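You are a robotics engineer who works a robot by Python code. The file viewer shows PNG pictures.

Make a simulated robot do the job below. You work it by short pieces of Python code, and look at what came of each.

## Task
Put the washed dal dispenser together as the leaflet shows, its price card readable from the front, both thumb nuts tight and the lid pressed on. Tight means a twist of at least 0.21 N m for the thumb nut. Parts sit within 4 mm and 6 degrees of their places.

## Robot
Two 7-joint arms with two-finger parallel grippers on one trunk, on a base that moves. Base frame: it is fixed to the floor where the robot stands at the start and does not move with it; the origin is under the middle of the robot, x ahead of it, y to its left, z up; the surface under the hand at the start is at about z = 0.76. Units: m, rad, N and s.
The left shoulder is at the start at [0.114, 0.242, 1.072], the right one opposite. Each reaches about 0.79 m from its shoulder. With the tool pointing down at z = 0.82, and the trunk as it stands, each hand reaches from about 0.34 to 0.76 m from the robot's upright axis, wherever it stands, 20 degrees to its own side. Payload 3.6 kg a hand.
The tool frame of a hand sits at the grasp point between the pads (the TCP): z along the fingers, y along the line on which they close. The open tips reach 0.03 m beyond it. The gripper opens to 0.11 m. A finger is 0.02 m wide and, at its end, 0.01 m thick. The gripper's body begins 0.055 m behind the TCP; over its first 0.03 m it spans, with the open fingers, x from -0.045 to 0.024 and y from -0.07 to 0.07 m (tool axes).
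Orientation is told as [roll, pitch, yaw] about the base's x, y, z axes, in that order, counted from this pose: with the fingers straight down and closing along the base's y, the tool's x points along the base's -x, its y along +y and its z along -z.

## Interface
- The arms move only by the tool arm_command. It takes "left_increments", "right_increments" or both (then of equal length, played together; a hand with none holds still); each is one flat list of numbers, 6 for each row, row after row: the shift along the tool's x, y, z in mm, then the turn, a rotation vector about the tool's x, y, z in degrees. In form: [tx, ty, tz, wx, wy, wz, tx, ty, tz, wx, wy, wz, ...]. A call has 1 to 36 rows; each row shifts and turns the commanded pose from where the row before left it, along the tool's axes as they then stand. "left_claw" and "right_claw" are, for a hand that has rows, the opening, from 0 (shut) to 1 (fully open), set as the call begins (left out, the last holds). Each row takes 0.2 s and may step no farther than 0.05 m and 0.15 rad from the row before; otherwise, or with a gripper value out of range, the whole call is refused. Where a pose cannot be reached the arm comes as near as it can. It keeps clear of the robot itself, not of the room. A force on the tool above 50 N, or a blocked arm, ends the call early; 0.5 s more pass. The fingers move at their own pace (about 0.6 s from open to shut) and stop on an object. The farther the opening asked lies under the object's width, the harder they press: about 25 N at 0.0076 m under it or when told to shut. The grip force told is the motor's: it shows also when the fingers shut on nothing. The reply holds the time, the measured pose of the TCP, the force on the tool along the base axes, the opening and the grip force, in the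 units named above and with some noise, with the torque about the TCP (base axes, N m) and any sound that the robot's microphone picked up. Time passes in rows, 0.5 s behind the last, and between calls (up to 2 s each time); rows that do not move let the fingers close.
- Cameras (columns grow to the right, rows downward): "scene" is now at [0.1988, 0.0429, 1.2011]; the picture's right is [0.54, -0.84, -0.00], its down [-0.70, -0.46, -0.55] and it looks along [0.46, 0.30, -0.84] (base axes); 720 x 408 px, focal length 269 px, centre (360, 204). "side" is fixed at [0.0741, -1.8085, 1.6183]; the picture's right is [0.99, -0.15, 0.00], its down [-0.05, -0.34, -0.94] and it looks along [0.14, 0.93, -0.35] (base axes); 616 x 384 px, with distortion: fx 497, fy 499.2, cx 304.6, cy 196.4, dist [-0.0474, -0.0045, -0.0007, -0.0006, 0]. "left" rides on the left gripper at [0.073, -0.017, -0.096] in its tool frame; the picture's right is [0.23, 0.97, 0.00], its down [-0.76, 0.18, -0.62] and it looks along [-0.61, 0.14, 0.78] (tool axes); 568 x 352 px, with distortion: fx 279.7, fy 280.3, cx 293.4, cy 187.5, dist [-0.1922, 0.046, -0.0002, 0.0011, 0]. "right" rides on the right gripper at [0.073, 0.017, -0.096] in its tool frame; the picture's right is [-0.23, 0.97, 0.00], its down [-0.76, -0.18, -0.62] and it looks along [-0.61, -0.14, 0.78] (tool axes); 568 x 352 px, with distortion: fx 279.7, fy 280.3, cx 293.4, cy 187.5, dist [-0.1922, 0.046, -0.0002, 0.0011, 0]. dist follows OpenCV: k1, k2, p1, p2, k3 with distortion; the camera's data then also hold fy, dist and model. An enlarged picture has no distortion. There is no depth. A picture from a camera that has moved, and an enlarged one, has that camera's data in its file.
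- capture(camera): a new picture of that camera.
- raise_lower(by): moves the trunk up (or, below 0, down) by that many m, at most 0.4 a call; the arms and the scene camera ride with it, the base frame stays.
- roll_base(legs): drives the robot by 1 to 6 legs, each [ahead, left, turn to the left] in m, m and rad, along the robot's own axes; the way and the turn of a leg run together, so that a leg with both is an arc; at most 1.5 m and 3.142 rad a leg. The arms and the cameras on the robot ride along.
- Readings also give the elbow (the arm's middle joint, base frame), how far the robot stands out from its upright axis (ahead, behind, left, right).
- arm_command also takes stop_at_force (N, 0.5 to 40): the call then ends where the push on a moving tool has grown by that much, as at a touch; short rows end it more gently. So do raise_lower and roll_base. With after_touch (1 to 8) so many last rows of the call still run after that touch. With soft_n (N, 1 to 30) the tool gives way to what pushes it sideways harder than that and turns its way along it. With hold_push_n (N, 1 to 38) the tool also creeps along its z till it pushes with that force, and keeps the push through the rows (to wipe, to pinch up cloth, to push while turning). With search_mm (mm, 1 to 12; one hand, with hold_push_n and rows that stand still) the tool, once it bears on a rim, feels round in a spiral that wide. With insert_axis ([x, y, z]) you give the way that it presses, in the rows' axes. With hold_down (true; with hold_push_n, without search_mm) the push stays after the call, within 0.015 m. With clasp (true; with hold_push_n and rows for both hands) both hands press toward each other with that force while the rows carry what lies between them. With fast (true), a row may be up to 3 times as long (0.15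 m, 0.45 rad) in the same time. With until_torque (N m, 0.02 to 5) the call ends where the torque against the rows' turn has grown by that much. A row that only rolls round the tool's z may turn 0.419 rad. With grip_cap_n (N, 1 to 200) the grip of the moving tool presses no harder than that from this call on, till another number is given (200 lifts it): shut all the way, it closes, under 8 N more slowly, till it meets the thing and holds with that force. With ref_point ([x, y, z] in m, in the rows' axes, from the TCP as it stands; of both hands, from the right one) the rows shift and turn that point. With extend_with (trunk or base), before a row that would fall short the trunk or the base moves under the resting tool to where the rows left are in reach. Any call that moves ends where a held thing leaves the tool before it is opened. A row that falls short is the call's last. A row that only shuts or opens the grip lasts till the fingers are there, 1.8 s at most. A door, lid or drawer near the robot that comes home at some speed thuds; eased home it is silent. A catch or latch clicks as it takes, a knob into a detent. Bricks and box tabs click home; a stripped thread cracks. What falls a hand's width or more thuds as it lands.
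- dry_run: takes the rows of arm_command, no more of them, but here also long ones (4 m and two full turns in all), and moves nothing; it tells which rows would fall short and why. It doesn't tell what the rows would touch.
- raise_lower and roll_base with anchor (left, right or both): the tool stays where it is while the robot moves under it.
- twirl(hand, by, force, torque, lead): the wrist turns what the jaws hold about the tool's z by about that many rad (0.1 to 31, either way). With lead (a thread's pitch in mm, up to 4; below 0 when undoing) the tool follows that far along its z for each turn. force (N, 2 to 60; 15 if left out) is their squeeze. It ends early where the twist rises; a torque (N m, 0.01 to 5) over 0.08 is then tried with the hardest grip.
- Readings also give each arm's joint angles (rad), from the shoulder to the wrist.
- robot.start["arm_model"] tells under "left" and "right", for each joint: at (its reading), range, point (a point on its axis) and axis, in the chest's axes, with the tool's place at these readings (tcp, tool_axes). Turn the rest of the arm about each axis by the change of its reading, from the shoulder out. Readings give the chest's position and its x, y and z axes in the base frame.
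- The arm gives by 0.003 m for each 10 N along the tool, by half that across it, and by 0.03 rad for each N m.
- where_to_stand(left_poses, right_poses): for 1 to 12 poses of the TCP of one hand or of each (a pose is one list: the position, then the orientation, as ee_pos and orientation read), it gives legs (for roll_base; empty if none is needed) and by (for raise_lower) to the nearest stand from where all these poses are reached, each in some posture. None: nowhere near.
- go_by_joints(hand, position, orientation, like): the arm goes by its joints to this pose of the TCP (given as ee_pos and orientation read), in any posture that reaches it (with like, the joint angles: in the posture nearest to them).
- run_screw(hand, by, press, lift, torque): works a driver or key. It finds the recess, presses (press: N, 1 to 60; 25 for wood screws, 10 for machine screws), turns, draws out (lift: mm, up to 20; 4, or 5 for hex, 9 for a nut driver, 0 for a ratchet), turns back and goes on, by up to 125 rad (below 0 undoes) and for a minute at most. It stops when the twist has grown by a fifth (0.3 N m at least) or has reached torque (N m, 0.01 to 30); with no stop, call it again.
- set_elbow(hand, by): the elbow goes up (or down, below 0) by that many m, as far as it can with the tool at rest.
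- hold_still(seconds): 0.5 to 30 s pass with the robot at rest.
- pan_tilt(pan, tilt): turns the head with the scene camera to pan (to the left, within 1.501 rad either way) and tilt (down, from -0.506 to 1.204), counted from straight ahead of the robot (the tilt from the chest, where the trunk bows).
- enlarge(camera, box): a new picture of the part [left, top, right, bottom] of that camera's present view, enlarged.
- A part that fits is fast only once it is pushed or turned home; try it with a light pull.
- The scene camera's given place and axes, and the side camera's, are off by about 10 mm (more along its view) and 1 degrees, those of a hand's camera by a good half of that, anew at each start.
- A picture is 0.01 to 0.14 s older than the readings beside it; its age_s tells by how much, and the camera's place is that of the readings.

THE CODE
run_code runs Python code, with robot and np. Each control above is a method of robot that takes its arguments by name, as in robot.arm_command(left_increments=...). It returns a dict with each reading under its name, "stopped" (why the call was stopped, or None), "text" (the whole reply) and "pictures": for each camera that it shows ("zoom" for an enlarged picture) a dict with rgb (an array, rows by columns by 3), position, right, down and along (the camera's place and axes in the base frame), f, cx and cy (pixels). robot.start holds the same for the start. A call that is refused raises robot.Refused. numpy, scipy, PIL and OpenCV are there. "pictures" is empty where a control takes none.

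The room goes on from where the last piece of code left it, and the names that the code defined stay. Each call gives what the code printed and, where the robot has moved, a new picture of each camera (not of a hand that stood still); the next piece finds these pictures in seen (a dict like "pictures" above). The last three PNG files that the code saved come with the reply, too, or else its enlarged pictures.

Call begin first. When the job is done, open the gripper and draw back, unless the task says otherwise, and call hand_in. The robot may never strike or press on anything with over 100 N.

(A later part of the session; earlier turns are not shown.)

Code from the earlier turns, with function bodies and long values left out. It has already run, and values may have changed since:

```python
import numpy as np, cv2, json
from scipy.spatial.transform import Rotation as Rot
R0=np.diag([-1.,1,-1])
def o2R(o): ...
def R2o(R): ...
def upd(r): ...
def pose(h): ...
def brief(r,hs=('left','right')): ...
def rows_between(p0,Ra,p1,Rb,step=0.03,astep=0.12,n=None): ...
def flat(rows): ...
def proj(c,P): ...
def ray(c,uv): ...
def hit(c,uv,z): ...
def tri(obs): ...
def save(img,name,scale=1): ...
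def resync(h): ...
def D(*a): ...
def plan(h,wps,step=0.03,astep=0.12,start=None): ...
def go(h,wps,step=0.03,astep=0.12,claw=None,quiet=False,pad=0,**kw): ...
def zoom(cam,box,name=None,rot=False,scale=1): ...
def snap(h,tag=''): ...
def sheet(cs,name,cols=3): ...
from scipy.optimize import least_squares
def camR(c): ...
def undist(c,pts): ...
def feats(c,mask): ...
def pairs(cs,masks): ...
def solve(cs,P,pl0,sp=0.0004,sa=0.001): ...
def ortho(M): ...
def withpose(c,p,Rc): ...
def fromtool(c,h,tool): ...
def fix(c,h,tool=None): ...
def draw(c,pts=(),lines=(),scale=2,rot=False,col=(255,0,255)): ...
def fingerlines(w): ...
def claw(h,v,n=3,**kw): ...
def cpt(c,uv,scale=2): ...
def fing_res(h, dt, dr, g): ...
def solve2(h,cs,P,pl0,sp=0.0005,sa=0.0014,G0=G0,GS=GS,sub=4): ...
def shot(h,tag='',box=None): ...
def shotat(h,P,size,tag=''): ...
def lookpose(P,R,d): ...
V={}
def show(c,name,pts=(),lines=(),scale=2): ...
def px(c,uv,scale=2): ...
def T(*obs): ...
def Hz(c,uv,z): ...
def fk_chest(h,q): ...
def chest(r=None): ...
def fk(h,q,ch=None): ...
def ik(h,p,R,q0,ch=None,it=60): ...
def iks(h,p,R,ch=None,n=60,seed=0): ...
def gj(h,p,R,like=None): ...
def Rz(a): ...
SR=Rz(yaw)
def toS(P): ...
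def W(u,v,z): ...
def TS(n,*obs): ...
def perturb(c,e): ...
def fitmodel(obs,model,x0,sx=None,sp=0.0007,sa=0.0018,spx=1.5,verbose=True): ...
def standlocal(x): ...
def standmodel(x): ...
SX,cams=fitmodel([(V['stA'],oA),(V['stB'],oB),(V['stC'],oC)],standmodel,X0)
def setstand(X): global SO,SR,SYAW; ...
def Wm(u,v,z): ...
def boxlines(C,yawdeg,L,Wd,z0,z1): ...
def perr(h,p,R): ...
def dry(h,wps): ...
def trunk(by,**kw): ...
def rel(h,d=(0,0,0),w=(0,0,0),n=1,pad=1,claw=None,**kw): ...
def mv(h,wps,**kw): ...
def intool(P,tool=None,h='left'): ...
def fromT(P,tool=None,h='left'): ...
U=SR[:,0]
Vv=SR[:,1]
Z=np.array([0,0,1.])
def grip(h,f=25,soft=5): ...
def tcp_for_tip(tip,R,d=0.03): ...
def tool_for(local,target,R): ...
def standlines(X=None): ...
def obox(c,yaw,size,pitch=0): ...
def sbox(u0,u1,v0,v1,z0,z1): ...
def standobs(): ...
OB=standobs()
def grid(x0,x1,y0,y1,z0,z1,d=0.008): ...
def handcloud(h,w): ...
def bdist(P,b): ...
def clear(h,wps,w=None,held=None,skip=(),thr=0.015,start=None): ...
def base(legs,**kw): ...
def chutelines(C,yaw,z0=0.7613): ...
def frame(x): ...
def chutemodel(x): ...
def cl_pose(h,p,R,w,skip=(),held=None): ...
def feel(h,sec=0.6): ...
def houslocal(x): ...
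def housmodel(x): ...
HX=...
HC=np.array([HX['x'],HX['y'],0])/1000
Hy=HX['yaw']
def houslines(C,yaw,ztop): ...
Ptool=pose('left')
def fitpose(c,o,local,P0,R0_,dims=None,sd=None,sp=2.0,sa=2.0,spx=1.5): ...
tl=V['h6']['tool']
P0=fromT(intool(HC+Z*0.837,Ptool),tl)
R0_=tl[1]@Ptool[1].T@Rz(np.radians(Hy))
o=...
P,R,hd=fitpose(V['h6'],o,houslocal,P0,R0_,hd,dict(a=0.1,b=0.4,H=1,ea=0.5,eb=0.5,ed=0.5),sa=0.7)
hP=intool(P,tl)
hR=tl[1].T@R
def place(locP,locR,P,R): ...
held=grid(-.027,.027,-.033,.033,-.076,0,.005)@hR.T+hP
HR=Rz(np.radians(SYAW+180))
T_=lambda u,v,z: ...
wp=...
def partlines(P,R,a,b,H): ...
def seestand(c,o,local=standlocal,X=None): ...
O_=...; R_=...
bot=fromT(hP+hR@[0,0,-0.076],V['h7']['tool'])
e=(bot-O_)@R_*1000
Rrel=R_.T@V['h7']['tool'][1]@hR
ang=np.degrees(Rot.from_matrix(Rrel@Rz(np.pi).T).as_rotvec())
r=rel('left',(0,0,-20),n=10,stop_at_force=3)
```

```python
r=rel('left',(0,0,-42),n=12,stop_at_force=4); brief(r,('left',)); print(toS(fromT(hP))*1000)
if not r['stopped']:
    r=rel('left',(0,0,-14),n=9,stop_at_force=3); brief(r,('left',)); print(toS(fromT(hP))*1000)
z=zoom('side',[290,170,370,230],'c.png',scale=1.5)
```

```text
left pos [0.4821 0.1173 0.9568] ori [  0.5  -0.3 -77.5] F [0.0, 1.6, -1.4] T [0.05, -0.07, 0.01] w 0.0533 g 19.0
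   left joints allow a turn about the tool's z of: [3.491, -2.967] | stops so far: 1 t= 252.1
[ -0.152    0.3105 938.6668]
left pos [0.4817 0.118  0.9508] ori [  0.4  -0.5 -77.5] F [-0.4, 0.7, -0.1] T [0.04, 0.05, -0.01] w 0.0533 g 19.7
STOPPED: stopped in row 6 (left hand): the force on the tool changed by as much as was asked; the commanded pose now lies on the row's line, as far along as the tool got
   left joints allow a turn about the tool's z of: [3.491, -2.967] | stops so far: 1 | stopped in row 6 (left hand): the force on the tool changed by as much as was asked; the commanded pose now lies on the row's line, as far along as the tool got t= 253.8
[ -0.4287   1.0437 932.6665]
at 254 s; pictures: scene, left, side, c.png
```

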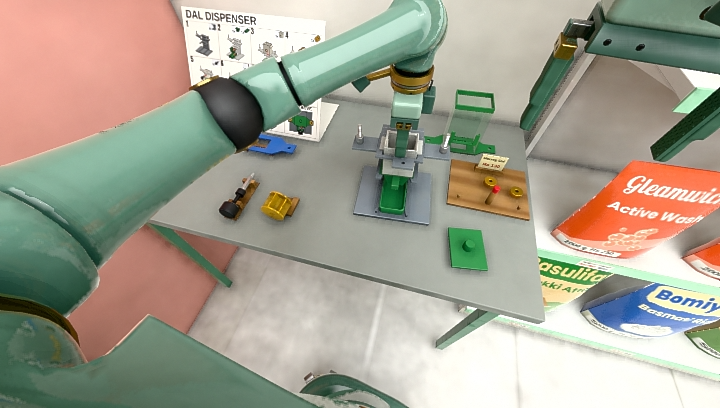

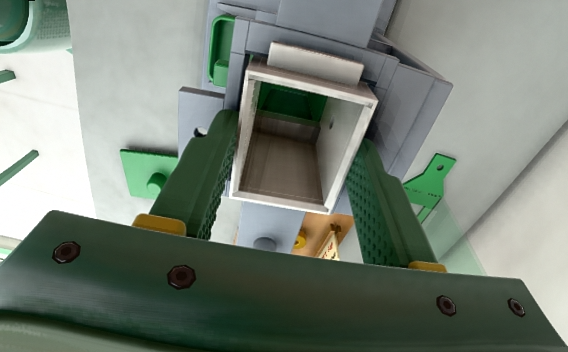

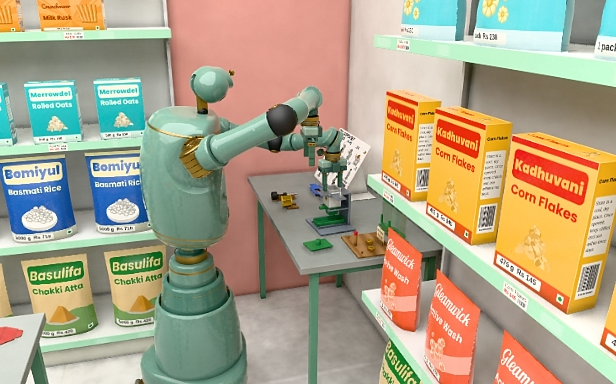

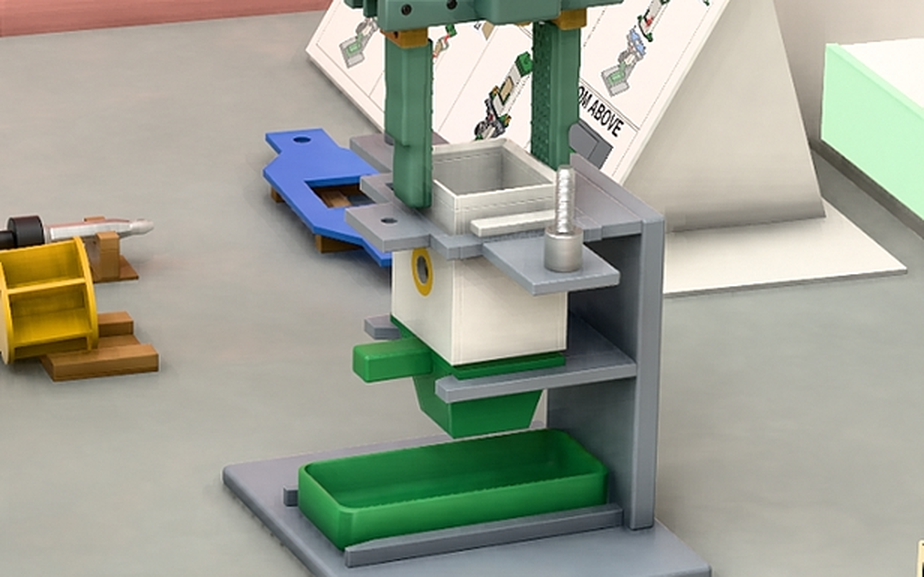

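```python
r=claw('left',0.62,n=3)
OB['housing']=sbox(-27,27,-42,42,855,932)
p,_=pose('left')
r=mv('left',[(p+Z*0.08,None)],step=0.015,fine=0)
r=mv('left',[(Wm(-10,0,1045),D(0,0,SYAW))],claw=1.0,fine=0,pad=3)
V['h8']=shotat('left',Wm(0,0,930),0.14); show(V['h8'],'c.png',lines=houslines(Wm(0,0,0),SYAW,0.932))
wp=[([0.36,0.30,1.04],D(0,5,5)),([0.33,0.36,0.92],D(0,10,0))]
clear('left',wp)
r=mv('left',wp,fine=0,pad=3)
V['wh3']=shotat('left',[0.32,0.36,0.795],0.12); show(V['wh3'],'a.png')
wp=[([0.29,0.36,0.90],D(0,-20,0)),([0.255,0.36,0.84],D(0,-48,-5))]
clear('left',wp); dry('left',wp)
```

```text
left pos [0.4816 0.1157 1.0289] ori [  0.4  -0.5 -77.4] F [-0.2, -0.2, -0.2] T [0.01, 0.01, 0.02] w 0.0687 g 0.1
   left joints allow a turn about the tool's z of: [3.665, -3.316] | stops so far: 1 t= 256.5
   err [-0.5 -1.9 -1.7] [ 0.   -0.    0.06] q [1.567, 0.304, -1.14, 1.232, 2.178, -2.372, 0.393]
left pos [0.4713 0.1158 1.0472] ori [ 0.2 -0.1 12.2] F [0.5, -0.3, 1.2] T [-0.04, -0.07, -0.02] w 0.1097 g 0.0
   left joints allow a turn about the tool's z of: [5.236, -1.745] | stops so far: 1 t= 260.0
   err [-1.1  0.7  2.2] [ 0.25 -0.06 -0.18] q [1.808, 0.361, -1.503, 1.265, 2.321, -2.084, 1.834]
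close: {}
left pos [0.3316 0.3609 0.9182] ori [-0.2 10.4  0. ] F [0.4, 0.4, -0.8] T [-0.03, 0.01, 0.0] w 0.1097 g 0.0
   left joints allow a turn about the tool's z of: [4.712, -1.745] | stops so far: 1 t= 263.4
   err [ 1.6  0.9 -1.8] [-0.17  0.37  0.03] q [1.463, 1.152, -1.461, 1.812, 2.192, -1.965, 1.304]
close: {'fing-shaft': (14, 1, 1.0)}
every row is in reach
at 263 s; pictures: scene, left, side, c.png, a.png
```

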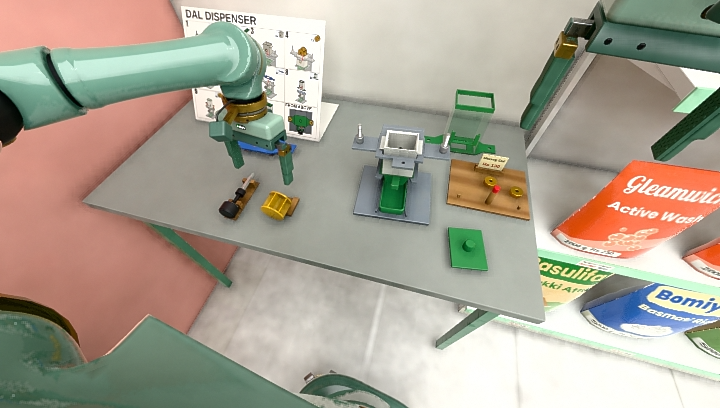

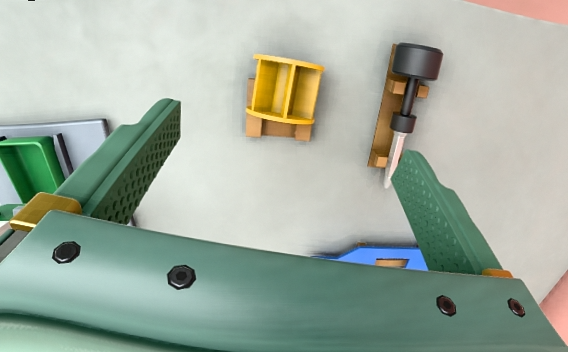

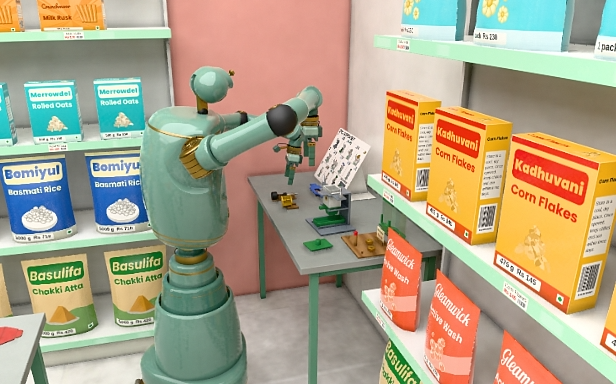

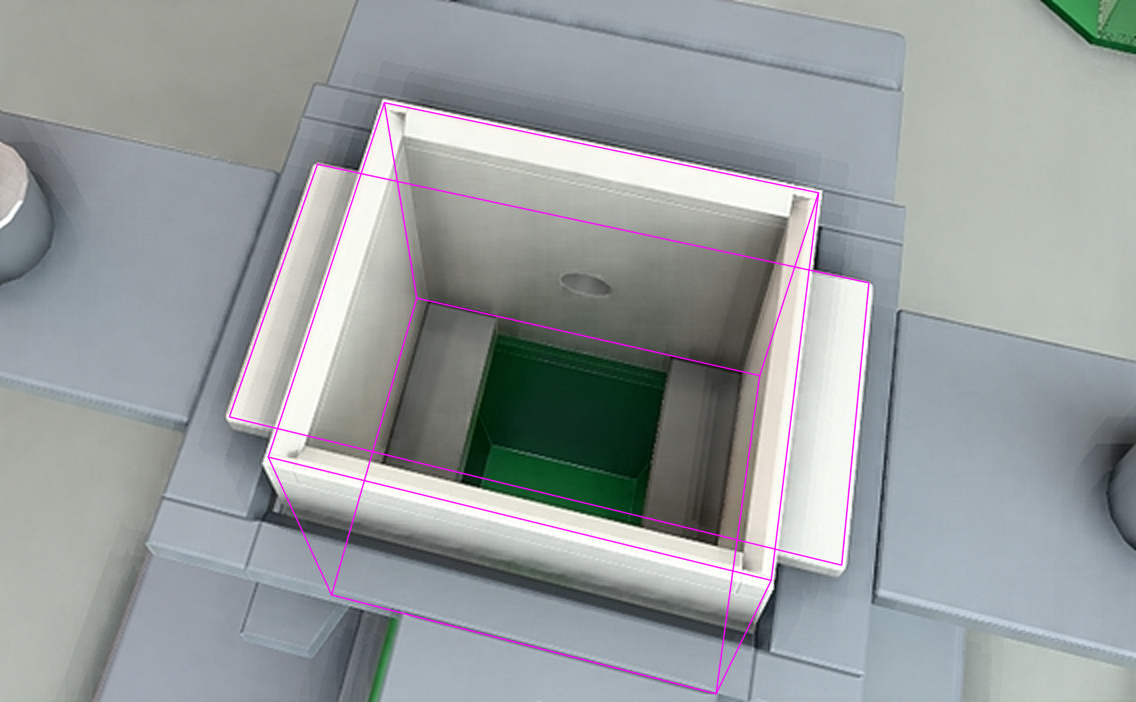

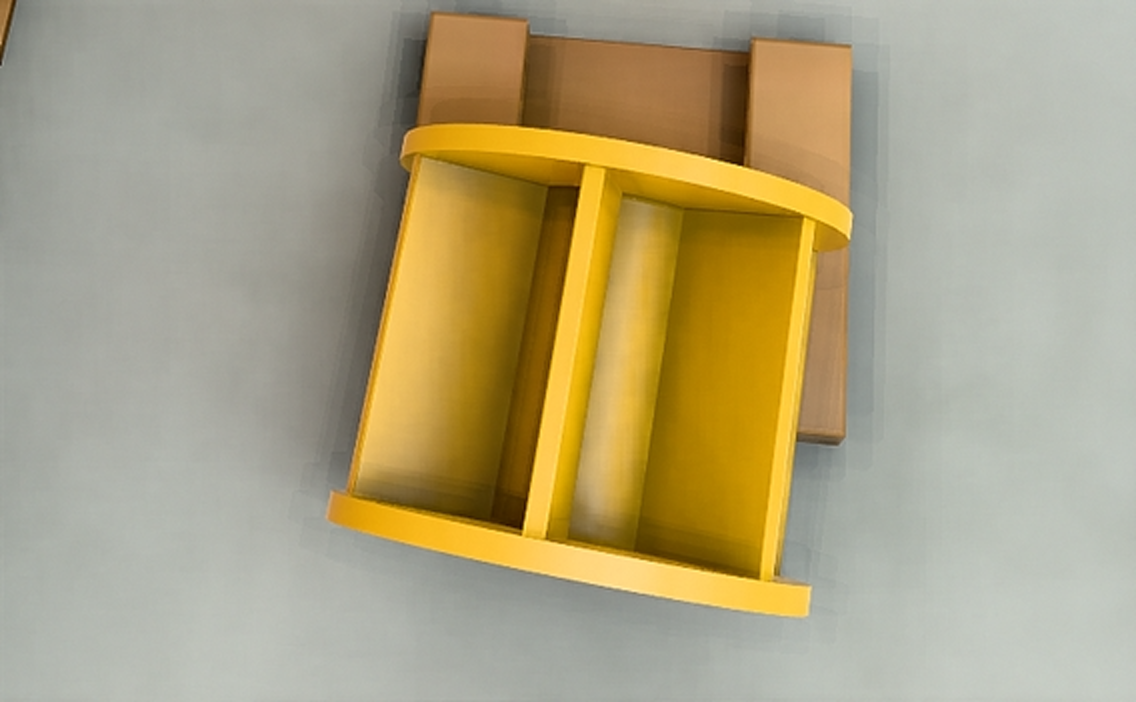

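```python
wp=[([0.28,0.355,0.90],D(0,-20,0)),([0.235,0.355,0.83],D(0,-52,-5))]
if clear('left',wp)>0.01 and dry('left',wp):
    r=mv('left',wp,fine=0,pad=3,step=0.02); print(r['left_elbow'])
    V['wh4']=shotat('left',[0.30,0.36,0.79],0.085); show(V['wh4'],'a.png')
    V['wh4z']=shotat('left',[0.295,0.36,0.788],0.03); show(V['wh4z'],'b.png')
```

```text
close: {}
every row is in reach
left pos [0.2349 0.3552 0.8322] ori [ -0.3 -51.9  -5. ] F [-0.1, -0.3, 0.6] T [0.0, -0.01, 0.0] w 0.1097 g 0.1
   left joints allow a turn about the tool's z of: [5.061, -0.698] | stops so far: 1 t= 266.1
   err [-0.1  0.2  2.2] [-0.16  0.16 -0.27] q [0.846, 1.569, -1.803, 2.361, -0.372, -0.953, 2.196]
[-0.0124, 0.5538, 1.1496]
at 266 s; pictures: scene, left, side, a.png, b.png
```

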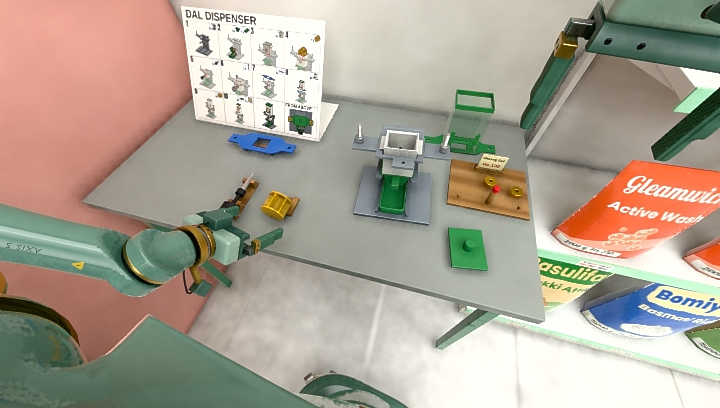

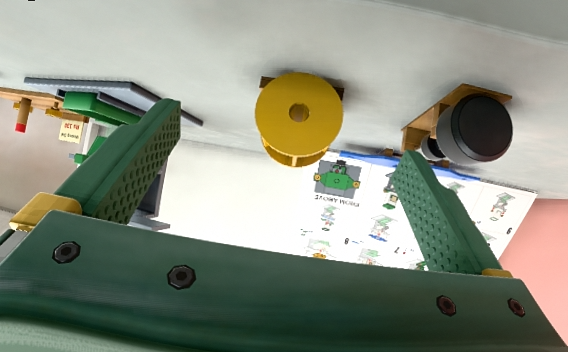

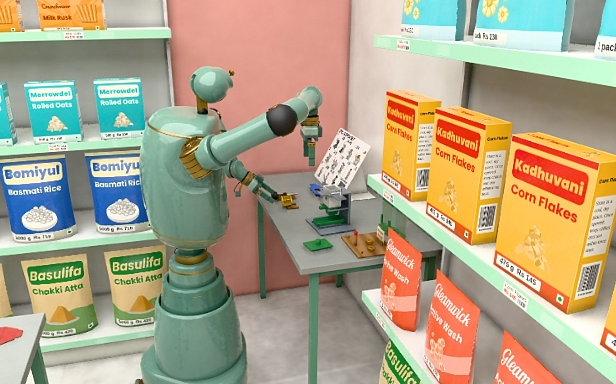

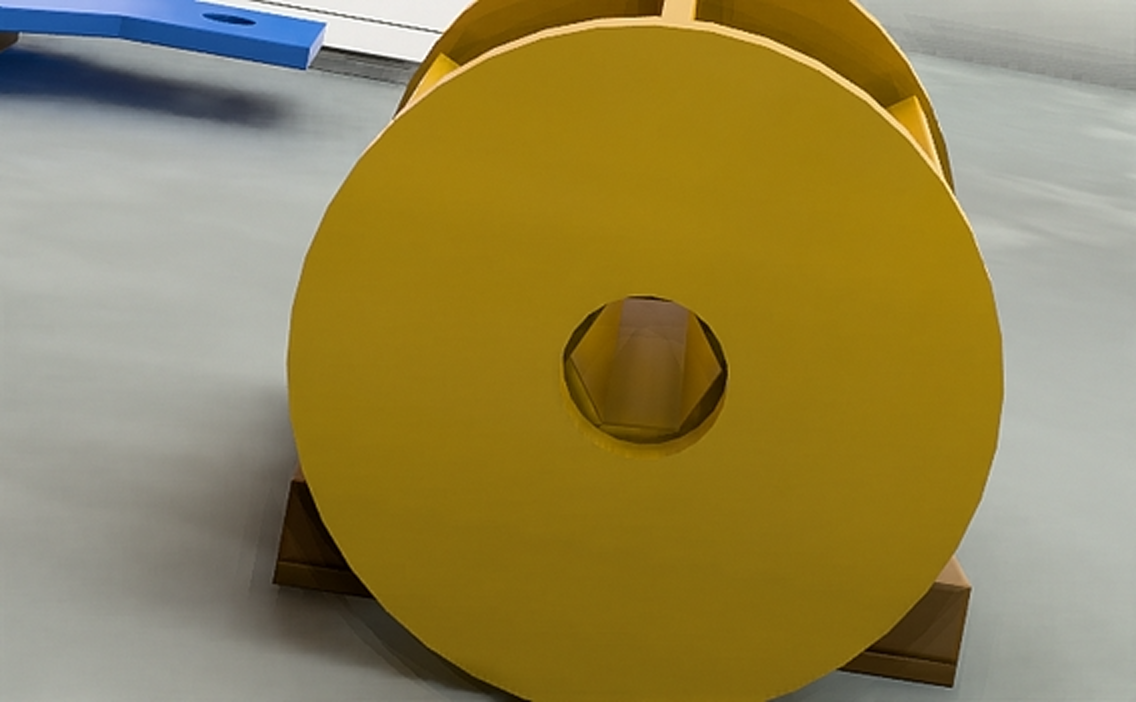

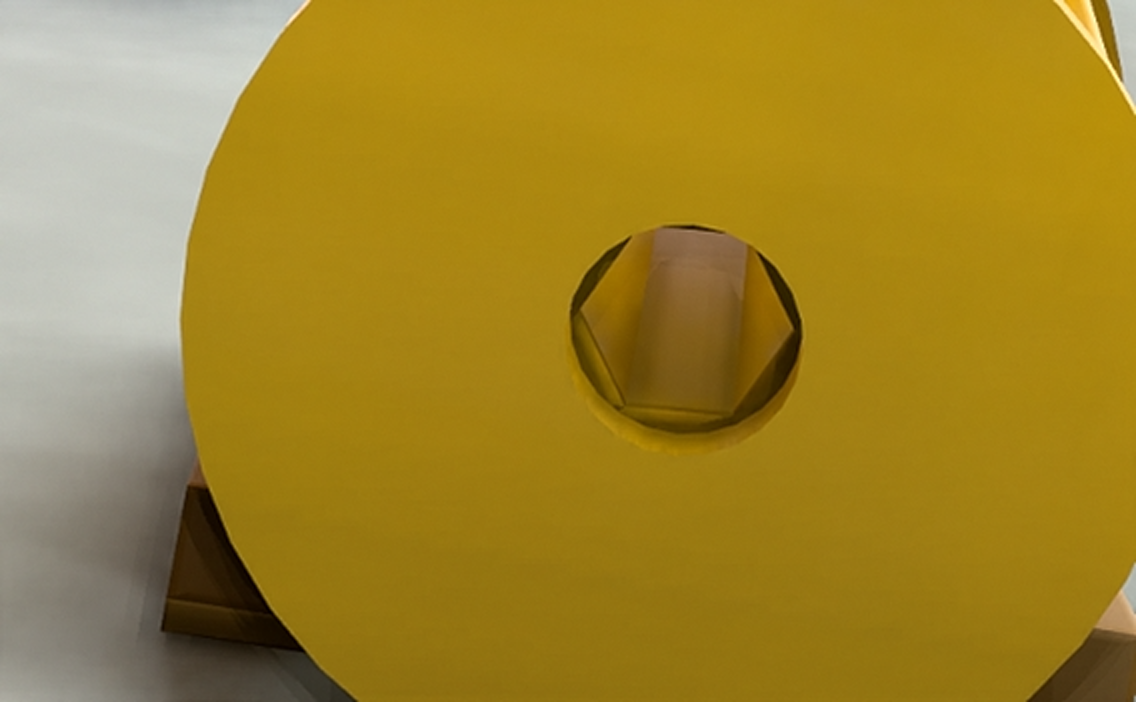

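```python
def curve_d(c,C3,uvs):
    """signed distance (shown px) of clicked points from a projected 3D polyline"""
    Q=proj(c,C3); A,B=Q[:-1],Q[1:]; d=B-A; out=[]
    for uv in uvs:
        p=np.array(px(c,uv)); t=np.clip(((p-A)*d).sum(1)/np.maximum((d*d).sum(1),1e-12),0,1)
        e=p-(A+d*t[:,None]); i=np.argmin((e*e).sum(1)); s=np.sign(d[i,0]*e[i,1]-d[i,1]*e[i,0])
        out.append(2*s*np.linalg.norm(e[i]))
    return np.array(out)
def fitcurves(obs,model,x0,sx=None,sp=0.0007,sa=0.0018,spx=1.5,verbose=True):
    keys=list(x0); n=len(obs); k=len(keys); v0=np.array([x0[a] for a in keys],float)
    sig=np.array([(sx or {}).get(a,1e3) for a in keys])
    def parts(x):
        M=model(dict(zip(keys,x[:k]))); e=x[k:].reshape(n,6); out=[]
        for (c,o),ee in zip(obs,e):
            cc=perturb(c,ee*np.r_[[sp]*3,[sa]*3]); d={}
            for a in o:
                m=np.array(M[a])
                d[a]=(proj(cc,m)[0]-px(c,o[a]))*2 if m.ndim==1 else curve_d(cc,m,o[a])
            out.append(d)
        return out
    def res(x): return np.concatenate([v/spx for p in parts(x) for v in p.values()]+[x[k:],(x[:k]-v0)/sig])
    s=least_squares(res,np.r_[v0,np.zeros(6*n)],x_scale='jac',loss='soft_l1',f_scale=2,diff_step=None)
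    sd=np.sqrt(np.diag(np.linalg.pinv(s.jac.T@s.jac)))
    if verbose:
        print({a:(round(float(v),2),round(float(d),2)) for a,v,d in zip(keys,s.x,sd)})
        for p,e in zip(parts(s.x),s.x[k:].reshape(n,6)):
            print(' view err mm',np.round(e[:3]*sp*1000,2),'rms',round(float(np.sqrt((np.concatenate(list(p.values()))**2).mean())),1),{a:np.round(q).tolist() for a,q in p.items() if np.abs(q).max()>4})
    return dict(zip(keys,s.x[:k]))
TH=np.linspace(0,2*np.pi,121)
def frame6(x): return np.array([x['x'],x['y'],x['z']])/1000,Rot.from_euler('ZYX',[x['yaw'],x['pitch'],x['roll']],degrees=True).as_matrix()
def circx(a,r): return np.c_[np.full_like(TH,a),r*np.cos(TH),r*np.sin(TH)]
def wheellocal(x):
    L=dict(nO=circx(-x['L'],x['R']),nI=circx(-x['L']+x['t'],x['R']),fO=circx(x['L'],x['R']),fI=circx(x['L']-x['t'],x['R']),hole=circx(-x['L'],x['r']))
    for k,n in ((0,'v0'),(1,'vR'),(-1,'vL')):
        Q=Rot.from_euler('x',60*k,degrees=True).as_matrix(); a=x['L']-x['t']
        for s,m in ((1,'l'),(-1,'r')): L[n+m]=np.array([[-a,s*x['vt']/2,x['Rv']],[a,s*x['vt']/2,x['Rv']]])@Q.T
    return L
def wheelmodel(x):
    O,R=frame6(x); return {k:O+np.array(v)@R.T/1000 for k,v in wheellocal(x).items()}
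o3=dict(nO=[(430,553),(560,583),(700,604)],nI=[(430,515),(523,535),(760,578)],fO=[(490,124),(600,137),(750,168)],fI=[(480,151),(585,166),(805,218)],v0l=[(584,170),(523,533)],v0r=[(606,172),(546,538)],vRl=[(804,222),(760,576)],vLl=[(414,160),(348,490)])
o4=dict(nO=[(287,365),(1003,385),(650,25),(357,165),(938,178),(373,600),(920,610),(500,700)],hole=[(560,370),(729,378),(645,294),(642,458)],v0l=[(663,10)],v0r=[(695,12)],vRl=[(916,97)],vLr=[(443,54)])
WX=fitcurves([(V['wh3'],o3),(V['wh4'],o4)],wheelmodel,dict(x=316,y=360,z=790,yaw=0,pitch=-6,roll=0,R=28,L=23,t=3,r=6.5,Rv=27.5,vt=2.4))
show(V['wh3'],'a.png',lines=list(wheelmodel(WX).values()))
```

```text
{'x': (316.08, 0.82), 'y': (354.41, 0.53), 'z': (790.46, 0.82), 'yaw': (2.29, 0.18), 'pitch': (-4.28, 0.21), 'roll': (-5.39, 0.21), 'R': (27.43, 0.18), 'L': (22.34, 0.14), 't': (3.29, 0.13), 'r': (6.46, 0.08), 'Rv': (26.79, 0.16), 'vt': (2.6, 0.12)}
 view err mm [-0.44 -0.31  0.37] rms 1.9 {'nO': [-3.0, -0.0, -5.0], 'nI': [-0.0, -2.0, 4.0]}
 view err mm [ 0.44  0.31 -0.37] rms 2.3 {'nO': [0.0, 1.0, 1.0, 1.0, 2.0, -0.0, -4.0, -6.0]}
at 266 s; pictures: a.png
```

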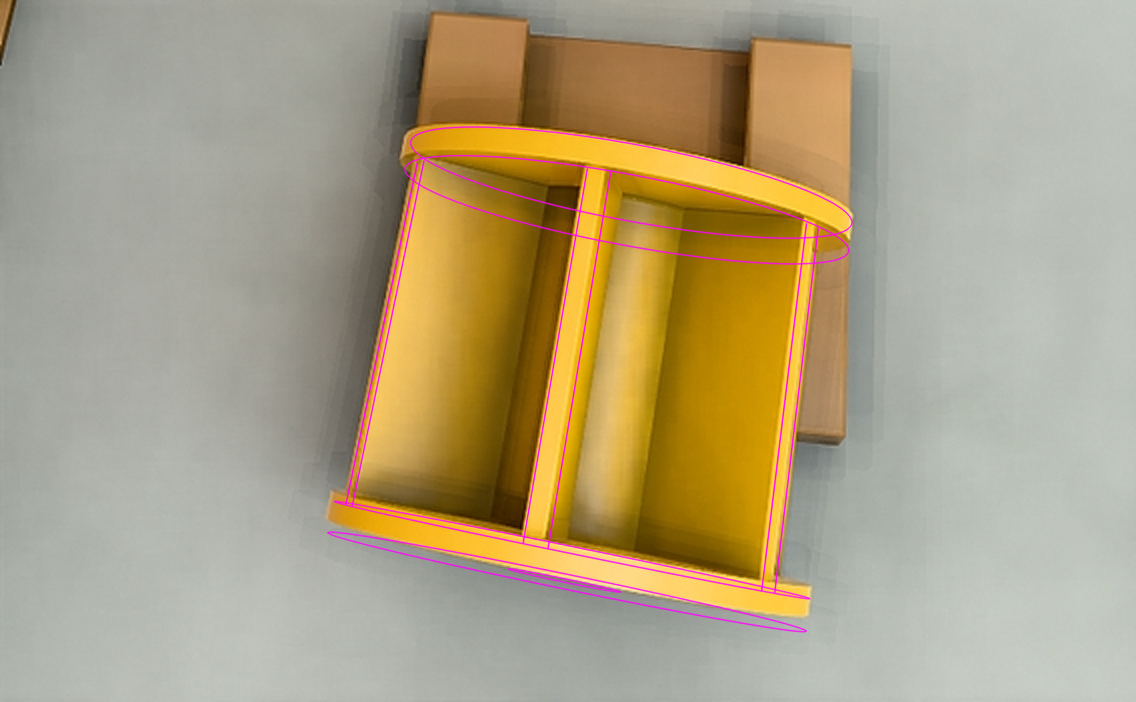

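```python
def wheellocal2(x):
    L=wheellocal(x)
    for k in ('nO','nI','fO','fI'): L[k+'t']=L[k][:61]
    return L
def wheelmodel(x):
    O,R=frame6(x); return {k:O+np.array(v)@R.T/1000 for k,v in wheellocal2(x).items()}
o3=dict(nOt=[(345,526),(430,553),(560,583),(700,604),(790,615)],nIt=[(350,495),(430,515),(523,535),(650,560),(760,578)],fOt=[(490,124),(600,137),(750,168)],fIt=[(480,151),(585,166),(805,218)],v0l=[(584,170),(523,533)],v0r=[(606,172),(546,538)],vRl=[(804,222),(760,576)],vLl=[(414,160),(348,490)])
o4['nO']=[(287,365),(1003,385),(650,25),(357,165),(938,178),(373,600),(920,610)]
WX=fitcurves([(V['wh3'],o3),(V['wh4'],o4)],wheelmodel,dict(x=316,y=355,z=790,yaw=2,pitch=-10,roll=-5,R=27.5,L=22.3,t=3,r=6.5,Rv=27,vt=2.5))
show(V['wh3'],'a.png',lines=list(wheelmodel(WX).values())); show(V['wh4'],'b.png',lines=list(wheelmodel(WX).values()),scale=1)
```

```text
{'x': (317.15, 0.78), 'y': (354.44, 0.53), 'z': (791.06, 0.78), 'yaw': (2.35, 0.13), 'pitch': (-5.91, 0.43), 'roll': (-5.39, 0.22), 'R': (27.79, 0.18), 'L': (21.9, 0.12), 't': (3.3, 0.09), 'r': (6.55, 0.08), 'Rv': (26.65, 0.14), 'vt': (2.48, 0.12)}
 view err mm [ 0.11 -0.27 -0.1 ] rms 1.2 {}
 view err mm [-0.11  0.27  0.1 ] rms 2.0 {'nO': [0.0, 2.0, -1.0, 1.0, 2.0, -2.0, -5.0]}
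at 266 s; pictures: a.png, b.png
```

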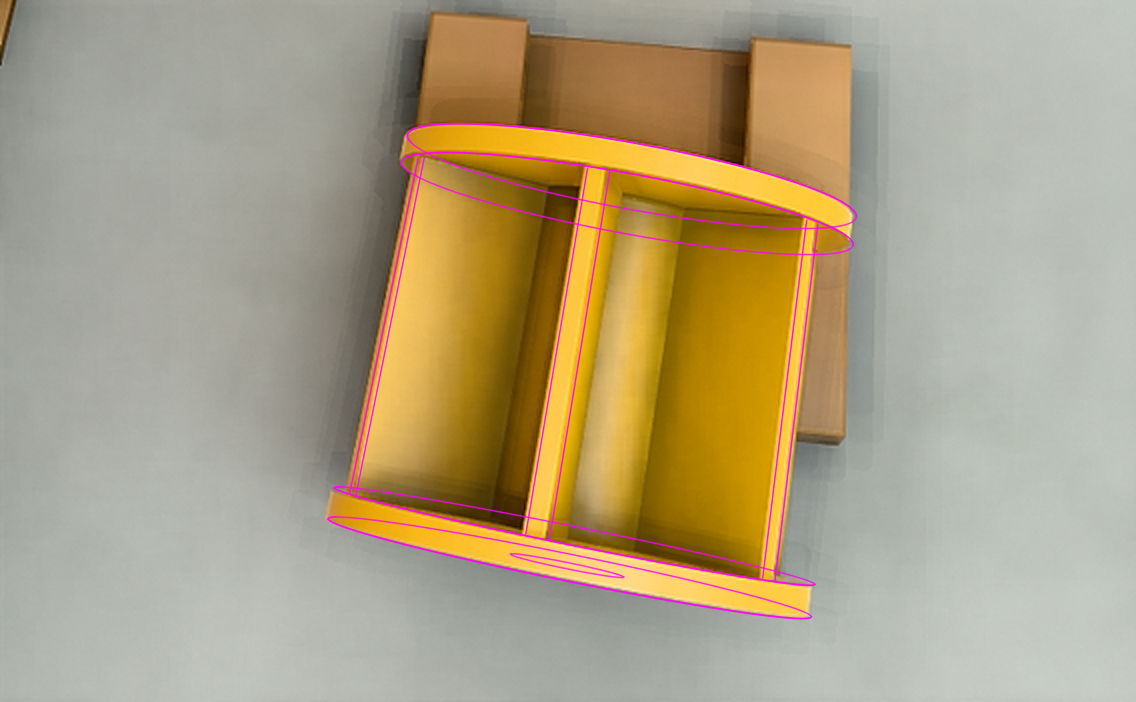

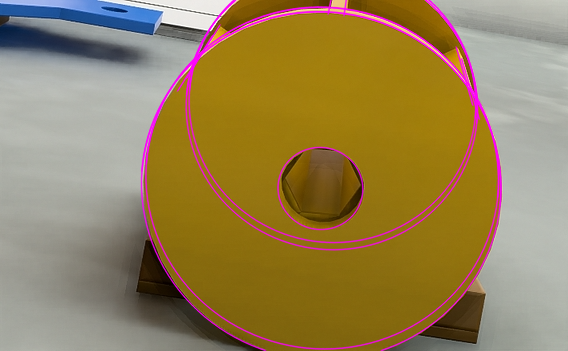

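```python
V['s3']=shotat('left',[0.30,0.46,0.79],0.16)
WO,WR=frame6(WX)
Rw=WR@R0; gw=WO+WR@[0,0,0.0435]
wp=[([0.27,0.355,0.90],D(0,-25,0)),(gw+WR[:,2]*0.045,Rw),(gw+WR[:,2]*0.022,Rw)]
clear('left',wp+[(gw,None)],w=0.014,skip=(('fing','wheel'),))
if dry('left',wp+[(gw,None)]):
    r=mv('left',wp[:2],step=0.02,fine=0)
    r=mv('left',wp[2:],step=0.02,claw=0.13,pad=3)
    V['wh5']=shot('left',box=[220,50,400,170]); show(V['wh5'],'a.png',lines=list(wheelmodel(WX).values()))
```

```text
close: {}
every row is in reach
left pos [0.3078 0.3623 0.8787] ori [-5.3 -6.2  2.3] F [-0.5, 0.1, -0.5] T [0.0, -0.01, -0.01] w 0.1097 g 0.0
   left joints allow a turn about the tool's z of: [4.189, -1.745] | stops so far: 1 t= 268.1
   err [ 0.1 -0.1 -0. ] [ 0.07 -0.27 -0.05] q [1.197, 1.363, -1.351, 2.061, 1.74, -1.442, 1.164]
left pos [0.3093 0.3606 0.8568] ori [-5.2 -5.8  2.2] F [-1.0, -0.3, 0.9] T [-0.02, 0.01, -0.02] w 0.0537 g 0.1
   left joints allow a turn about the tool's z of: [4.014, -1.745] | stops so far: 1 t= 269.6
   err [-0.9  0.3  0.9] [ 0.17  0.07 -0.09] q [1.154, 1.33, -1.368, 2.021, 1.684, -1.389, 1.148]
at 270 s; pictures: scene, left, side, a.png
```

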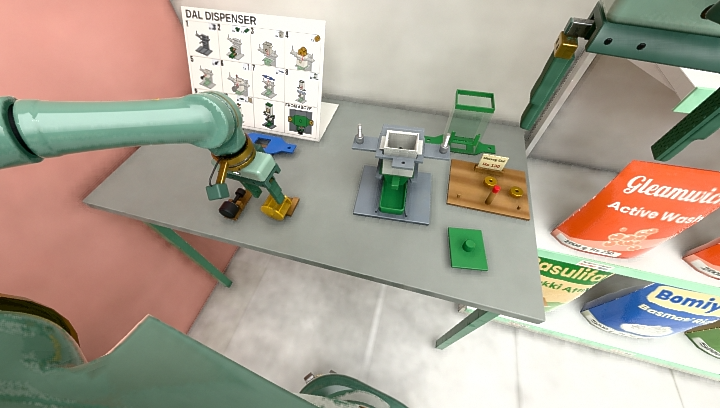

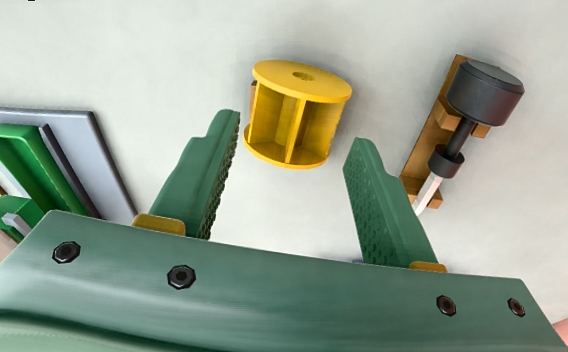

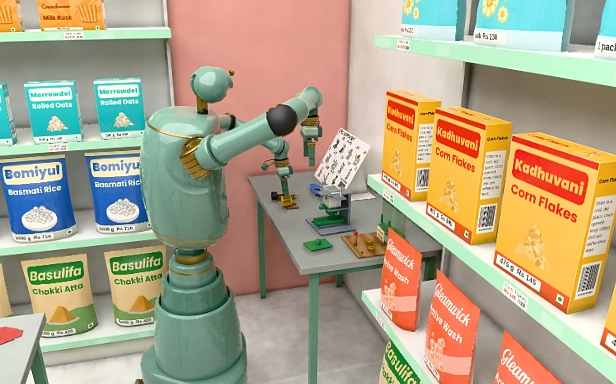

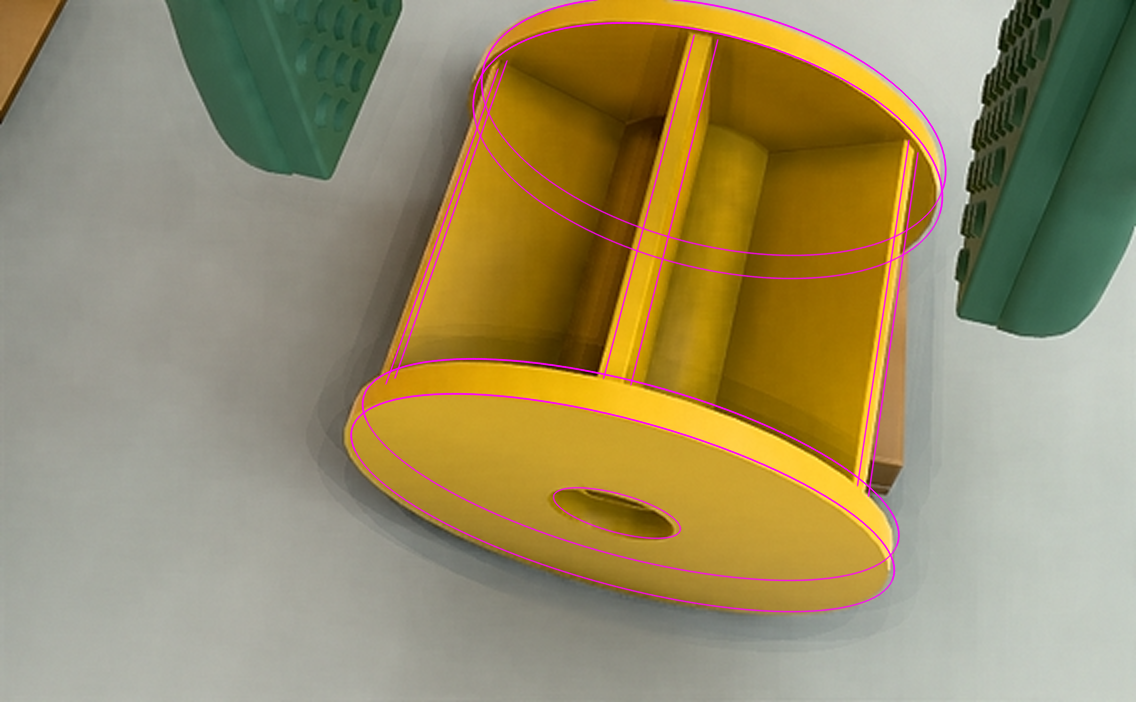

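```python
r=claw('left',0.12,n=6); print(r['left_grip_width'])
if r['left_grip_width']<0.016:
    r=mv('left',[(gw+[0,0.0004,0],Rw)],step=0.005,stop_at_force=3,fine=0)
    if not r['stopped']:
        r=grip('left',20,soft=4)
        Ptool=pose('left'); wP=intool(WO,Ptool); wR=Ptool[1].T@WR
        r=mv('left',[(gw+Z*0.015,None),(gw+Z*0.06,D(0,0,SYAW))],step=0.01,fine=0,pad=2)
        def heldlines(local,lp,lr,tool=None): return [fromT(np.array(v)@lr.T/1000+lp,tool) for v in local.values()]
        V['wh6']=shot('left',box=[210,50,400,200]); show(V['wh6'],'a.png',lines=heldlines(wheellocal(WX),wP,wR))
```

```text
0.014
left pos [0.3132 0.3602 0.8334] ori [-5.2 -6.1  2.9] F [-0.3, -0.3, -0.5] T [0.01, -0.01, -0.01] w 0.014 g 0.0
   left joints allow a turn about the tool's z of: [4.014, -1.745] | stops so far: 1 t= 273.4
   err [ 0.7  1.5 -0.7] [ 0.18 -0.15  0.54] q [1.114, 1.3, -1.381, 1.981, 1.623, -1.333, 1.138]
grip 0.002 -> 0.0016 24.9 [-0.2, -0.7, 0.0] [-0.01, -0.01, -0.02]
left pos [0.3148 0.3587 0.8923] ori [ 0.2  0.1 12.5] F [-0.3, 0.9, -0.5] T [-0.03, 0.02, 0.0] w 0.0016 g 25.1
   left joints allow a turn about the tool's z of: [4.538, -1.396] | stops so far: 1 t= 278.3
   err [ 2.3  0.4 -1.8] [0.16 0.09 0.16] q [1.281, 1.262, -1.363, 2.007, 1.883, -1.721, 1.492]
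at 278 s; pictures: scene, left, side, a.png
```

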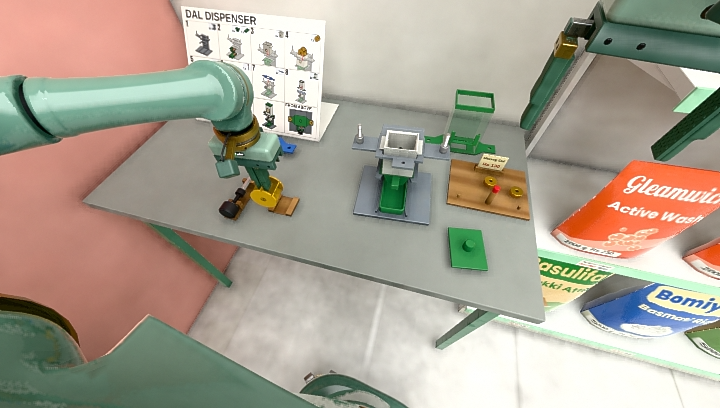

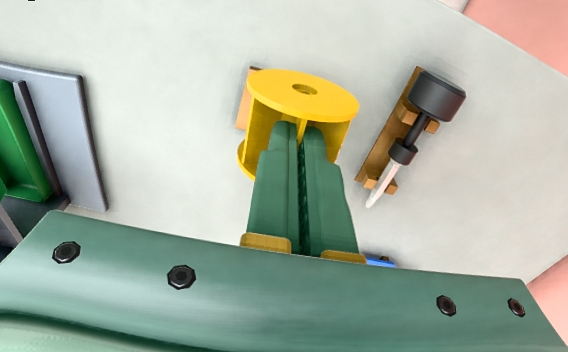

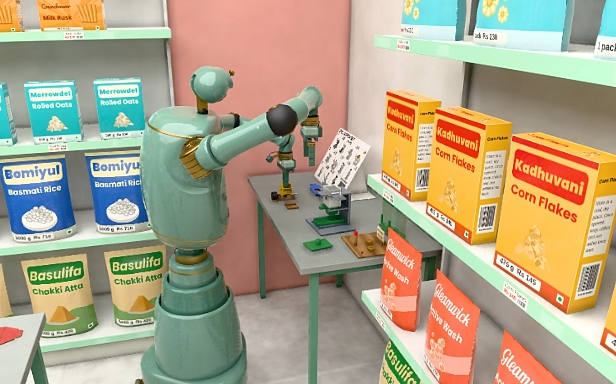

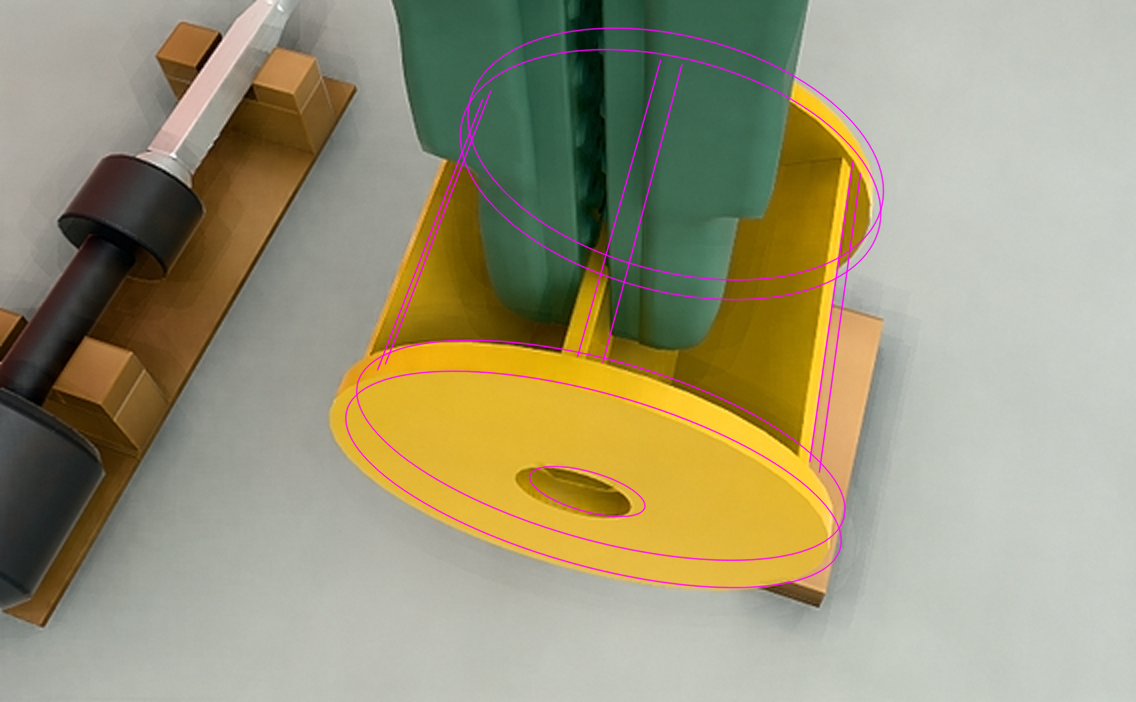

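```python
c=V['wh6']; tl=c['tool']
P0=fromT(wP,tl)*1000; e0=Rot.from_matrix(tl[1]@R0).as_euler('ZYX',degrees=True)
x0=dict(WX); x0.update(x=P0[0],y=P0[1],z=P0[2],yaw=e0[0],pitch=e0[1],roll=e0[2],R=27.6)
o=dict(nO=[(329,418),(400,506),(560,567),(720,591),(800,584),(450,371),(600,390)],hole=[(515,481),(631,504),(570,467),(590,515)],nIt=[(440,341),(562,352),(700,396)],fOt=[(800,88),(860,150)],v0l=[(562,350),(590,260)],vRl=[(842,162),(799,452)],vLl=[(444,162),(371,352)])
sx=dict(x=2,y=2,z=1.5,yaw=0.5,pitch=1.5,roll=0.5,R=0.15,L=0.15,t=0.15,r=0.1,Rv=0.2,vt=0.1)
W2=fitcurves([(c,o)],wheelmodel,x0,sx,sp=1e-6,sa=1e-6)
O,R=frame6(W2); wP=intool(O,tl); wR=tl[1].T@R; print(wP*1000,np.degrees(Rot.from_matrix(R0@wR).as_rotvec()))
held=grid(-.022,.022,-.028,.028,-.028,.028,.005)@wR.T+wP
OB['wheel']=obox([0.342,0.354,0.767],3,[0.055,0.062,0.014])
T_=lambda u,v,z:place(wP,wR,Wm(u,v,z),SR)
wp=[([0.33,0.34,1.03],None),T_(-20,60,1010),T_(0,0,1000),T_(0,0,968)]
clear('left',wp,held=held)
if dry('left',wp+[T_(0,0,886)]):
    r=mv('left',wp,step=0.025,pad=2)
    V['wh7']=shot('left',box=[170,10,430,200]); show(V['wh7'],'a.png',lines=houslines(Wm(0,0,0),SYAW,0.932)[1:2]+standlines()[2:5]+heldlines(wheellocal(W2),wP,wR)[:1])
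    print(toS(fromT(wP))*1000)
```

```text
{'x': (314.61, 0.26), 'y': (358.55, 0.15), 'z': (847.32, 0.56), 'yaw': (12.56, 0.19), 'pitch': (1.07, 0.22), 'roll': (0.2, 0.28), 'R': (27.76, 0.15), 'L': (21.81, 0.13), 't': (3.1, 0.12), 'r': (6.57, 0.08), 'Rv': (26.64, 0.13), 'vt': (2.48, 0.1)}
 view err mm [ 0. -0. -0.] rms 2.0 {'nO': [-1.0, -4.0, 1.0, 1.0, -5.0, 1.0, -3.0], 'hole': [-1.0, 0.0, -4.0, 3.0]}
[ 0.1754 -0.242  44.9753] [0.0242 1.0105 0.0052]
close: {'held-housing': (8, 3, 1.0)}
every row is in reach
left pos [0.4812 0.1165 1.0132] ori [ 0.1 -1.1 12.3] F [0.1, 0.4, -1.2] T [-0.03, -0.01, -0.03] w 0.0016 g 24.9
   left joints allow a turn about the tool's z of: [5.236, -1.745] | stops so far: 1 t= 283.5
   err [-0.4 -0.9  0.2] [ 0.1  -0.06 -0.06] q [1.679, 0.349, -1.405, 1.251, 2.175, -2.087, 1.817]
[ -0.4694  -0.6933 968.2293]
at 284 s; pictures: scene, left, side, a.png
```

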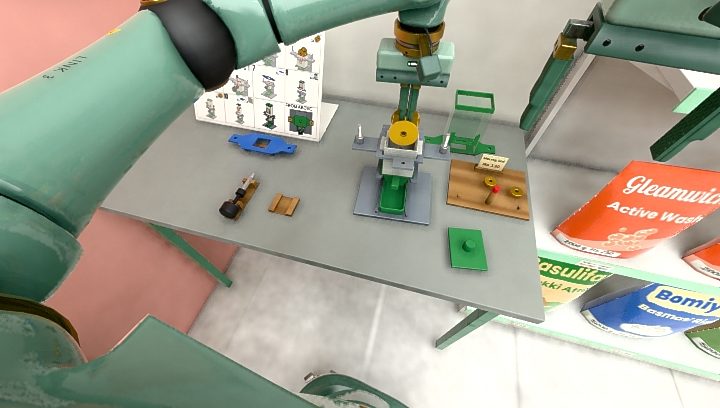

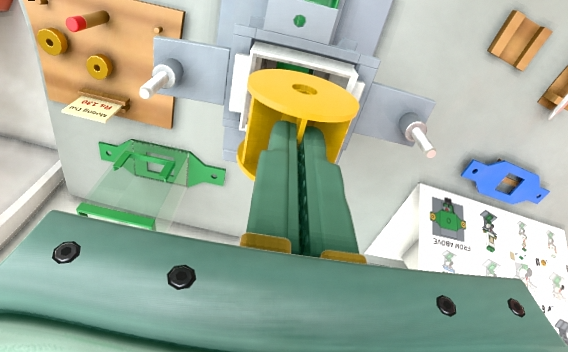

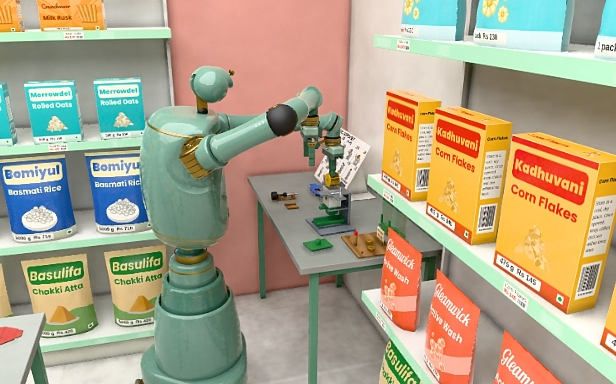

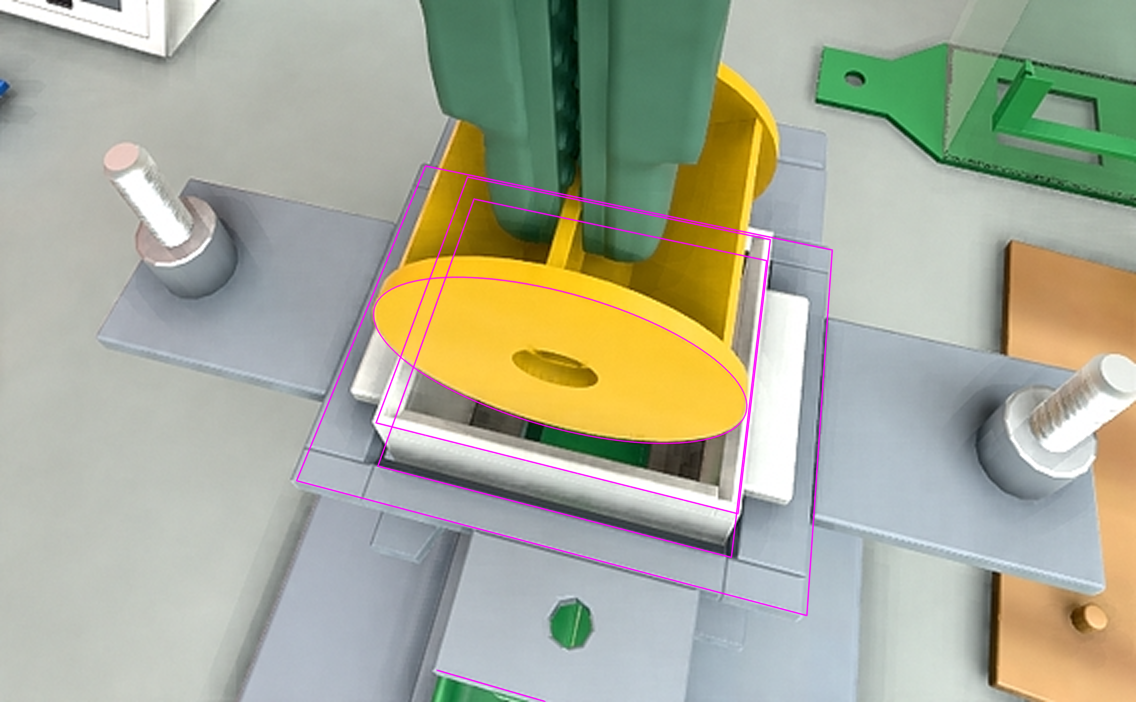

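```python
r=rel('left',U*0.3+Vv*0.9-Z*4)
r=rel('left',(0,0,-70),n=20,stop_at_force=3.5); brief(r,('left',)); print(toS(fromT(wP))*1000)
if not r['stopped']:
    r=rel('left',(0,0,-18),n=12,stop_at_force=2.5); brief(r,('left',)); print(toS(fromT(wP))*1000)
z=zoom('scene',[370,135,440,180],'c.png',scale=1)
```

```text
left pos [0.4812 0.1185 0.9387] ori [ 0.2 -1.  12.1] F [-0.1, 0.0, 0.4] T [0.01, 0.0, 0.01] w 0.0016 g 24.5
   left joints allow a turn about the tool's z of: [4.887, -1.396] | stops so far: 1 t= 288.5
[ -0.0857   1.3476 893.7283]
left pos [0.4808 0.1173 0.9322] ori [ 0.  -1.  12.3] F [-0.5, -0.6, 0.3] T [0.0, 0.0, -0.01] w 0.0016 g 25.3
STOPPED: stopped in row 7 (left hand): the force on the tool changed by as much as was asked; the commanded pose now lies on the row's line, as far along as the tool got
   left joints allow a turn about the tool's z of: [4.887, -1.396] | stops so far: 1 | stopped in row 7 (left hand): the force on the tool changed by as much as was asked; the commanded pose now lies on the row's line, as far along as the tool got t= 290.4
[ -0.7785   0.129  887.2282]
at 290 s; pictures: scene, left, side, c.png
```

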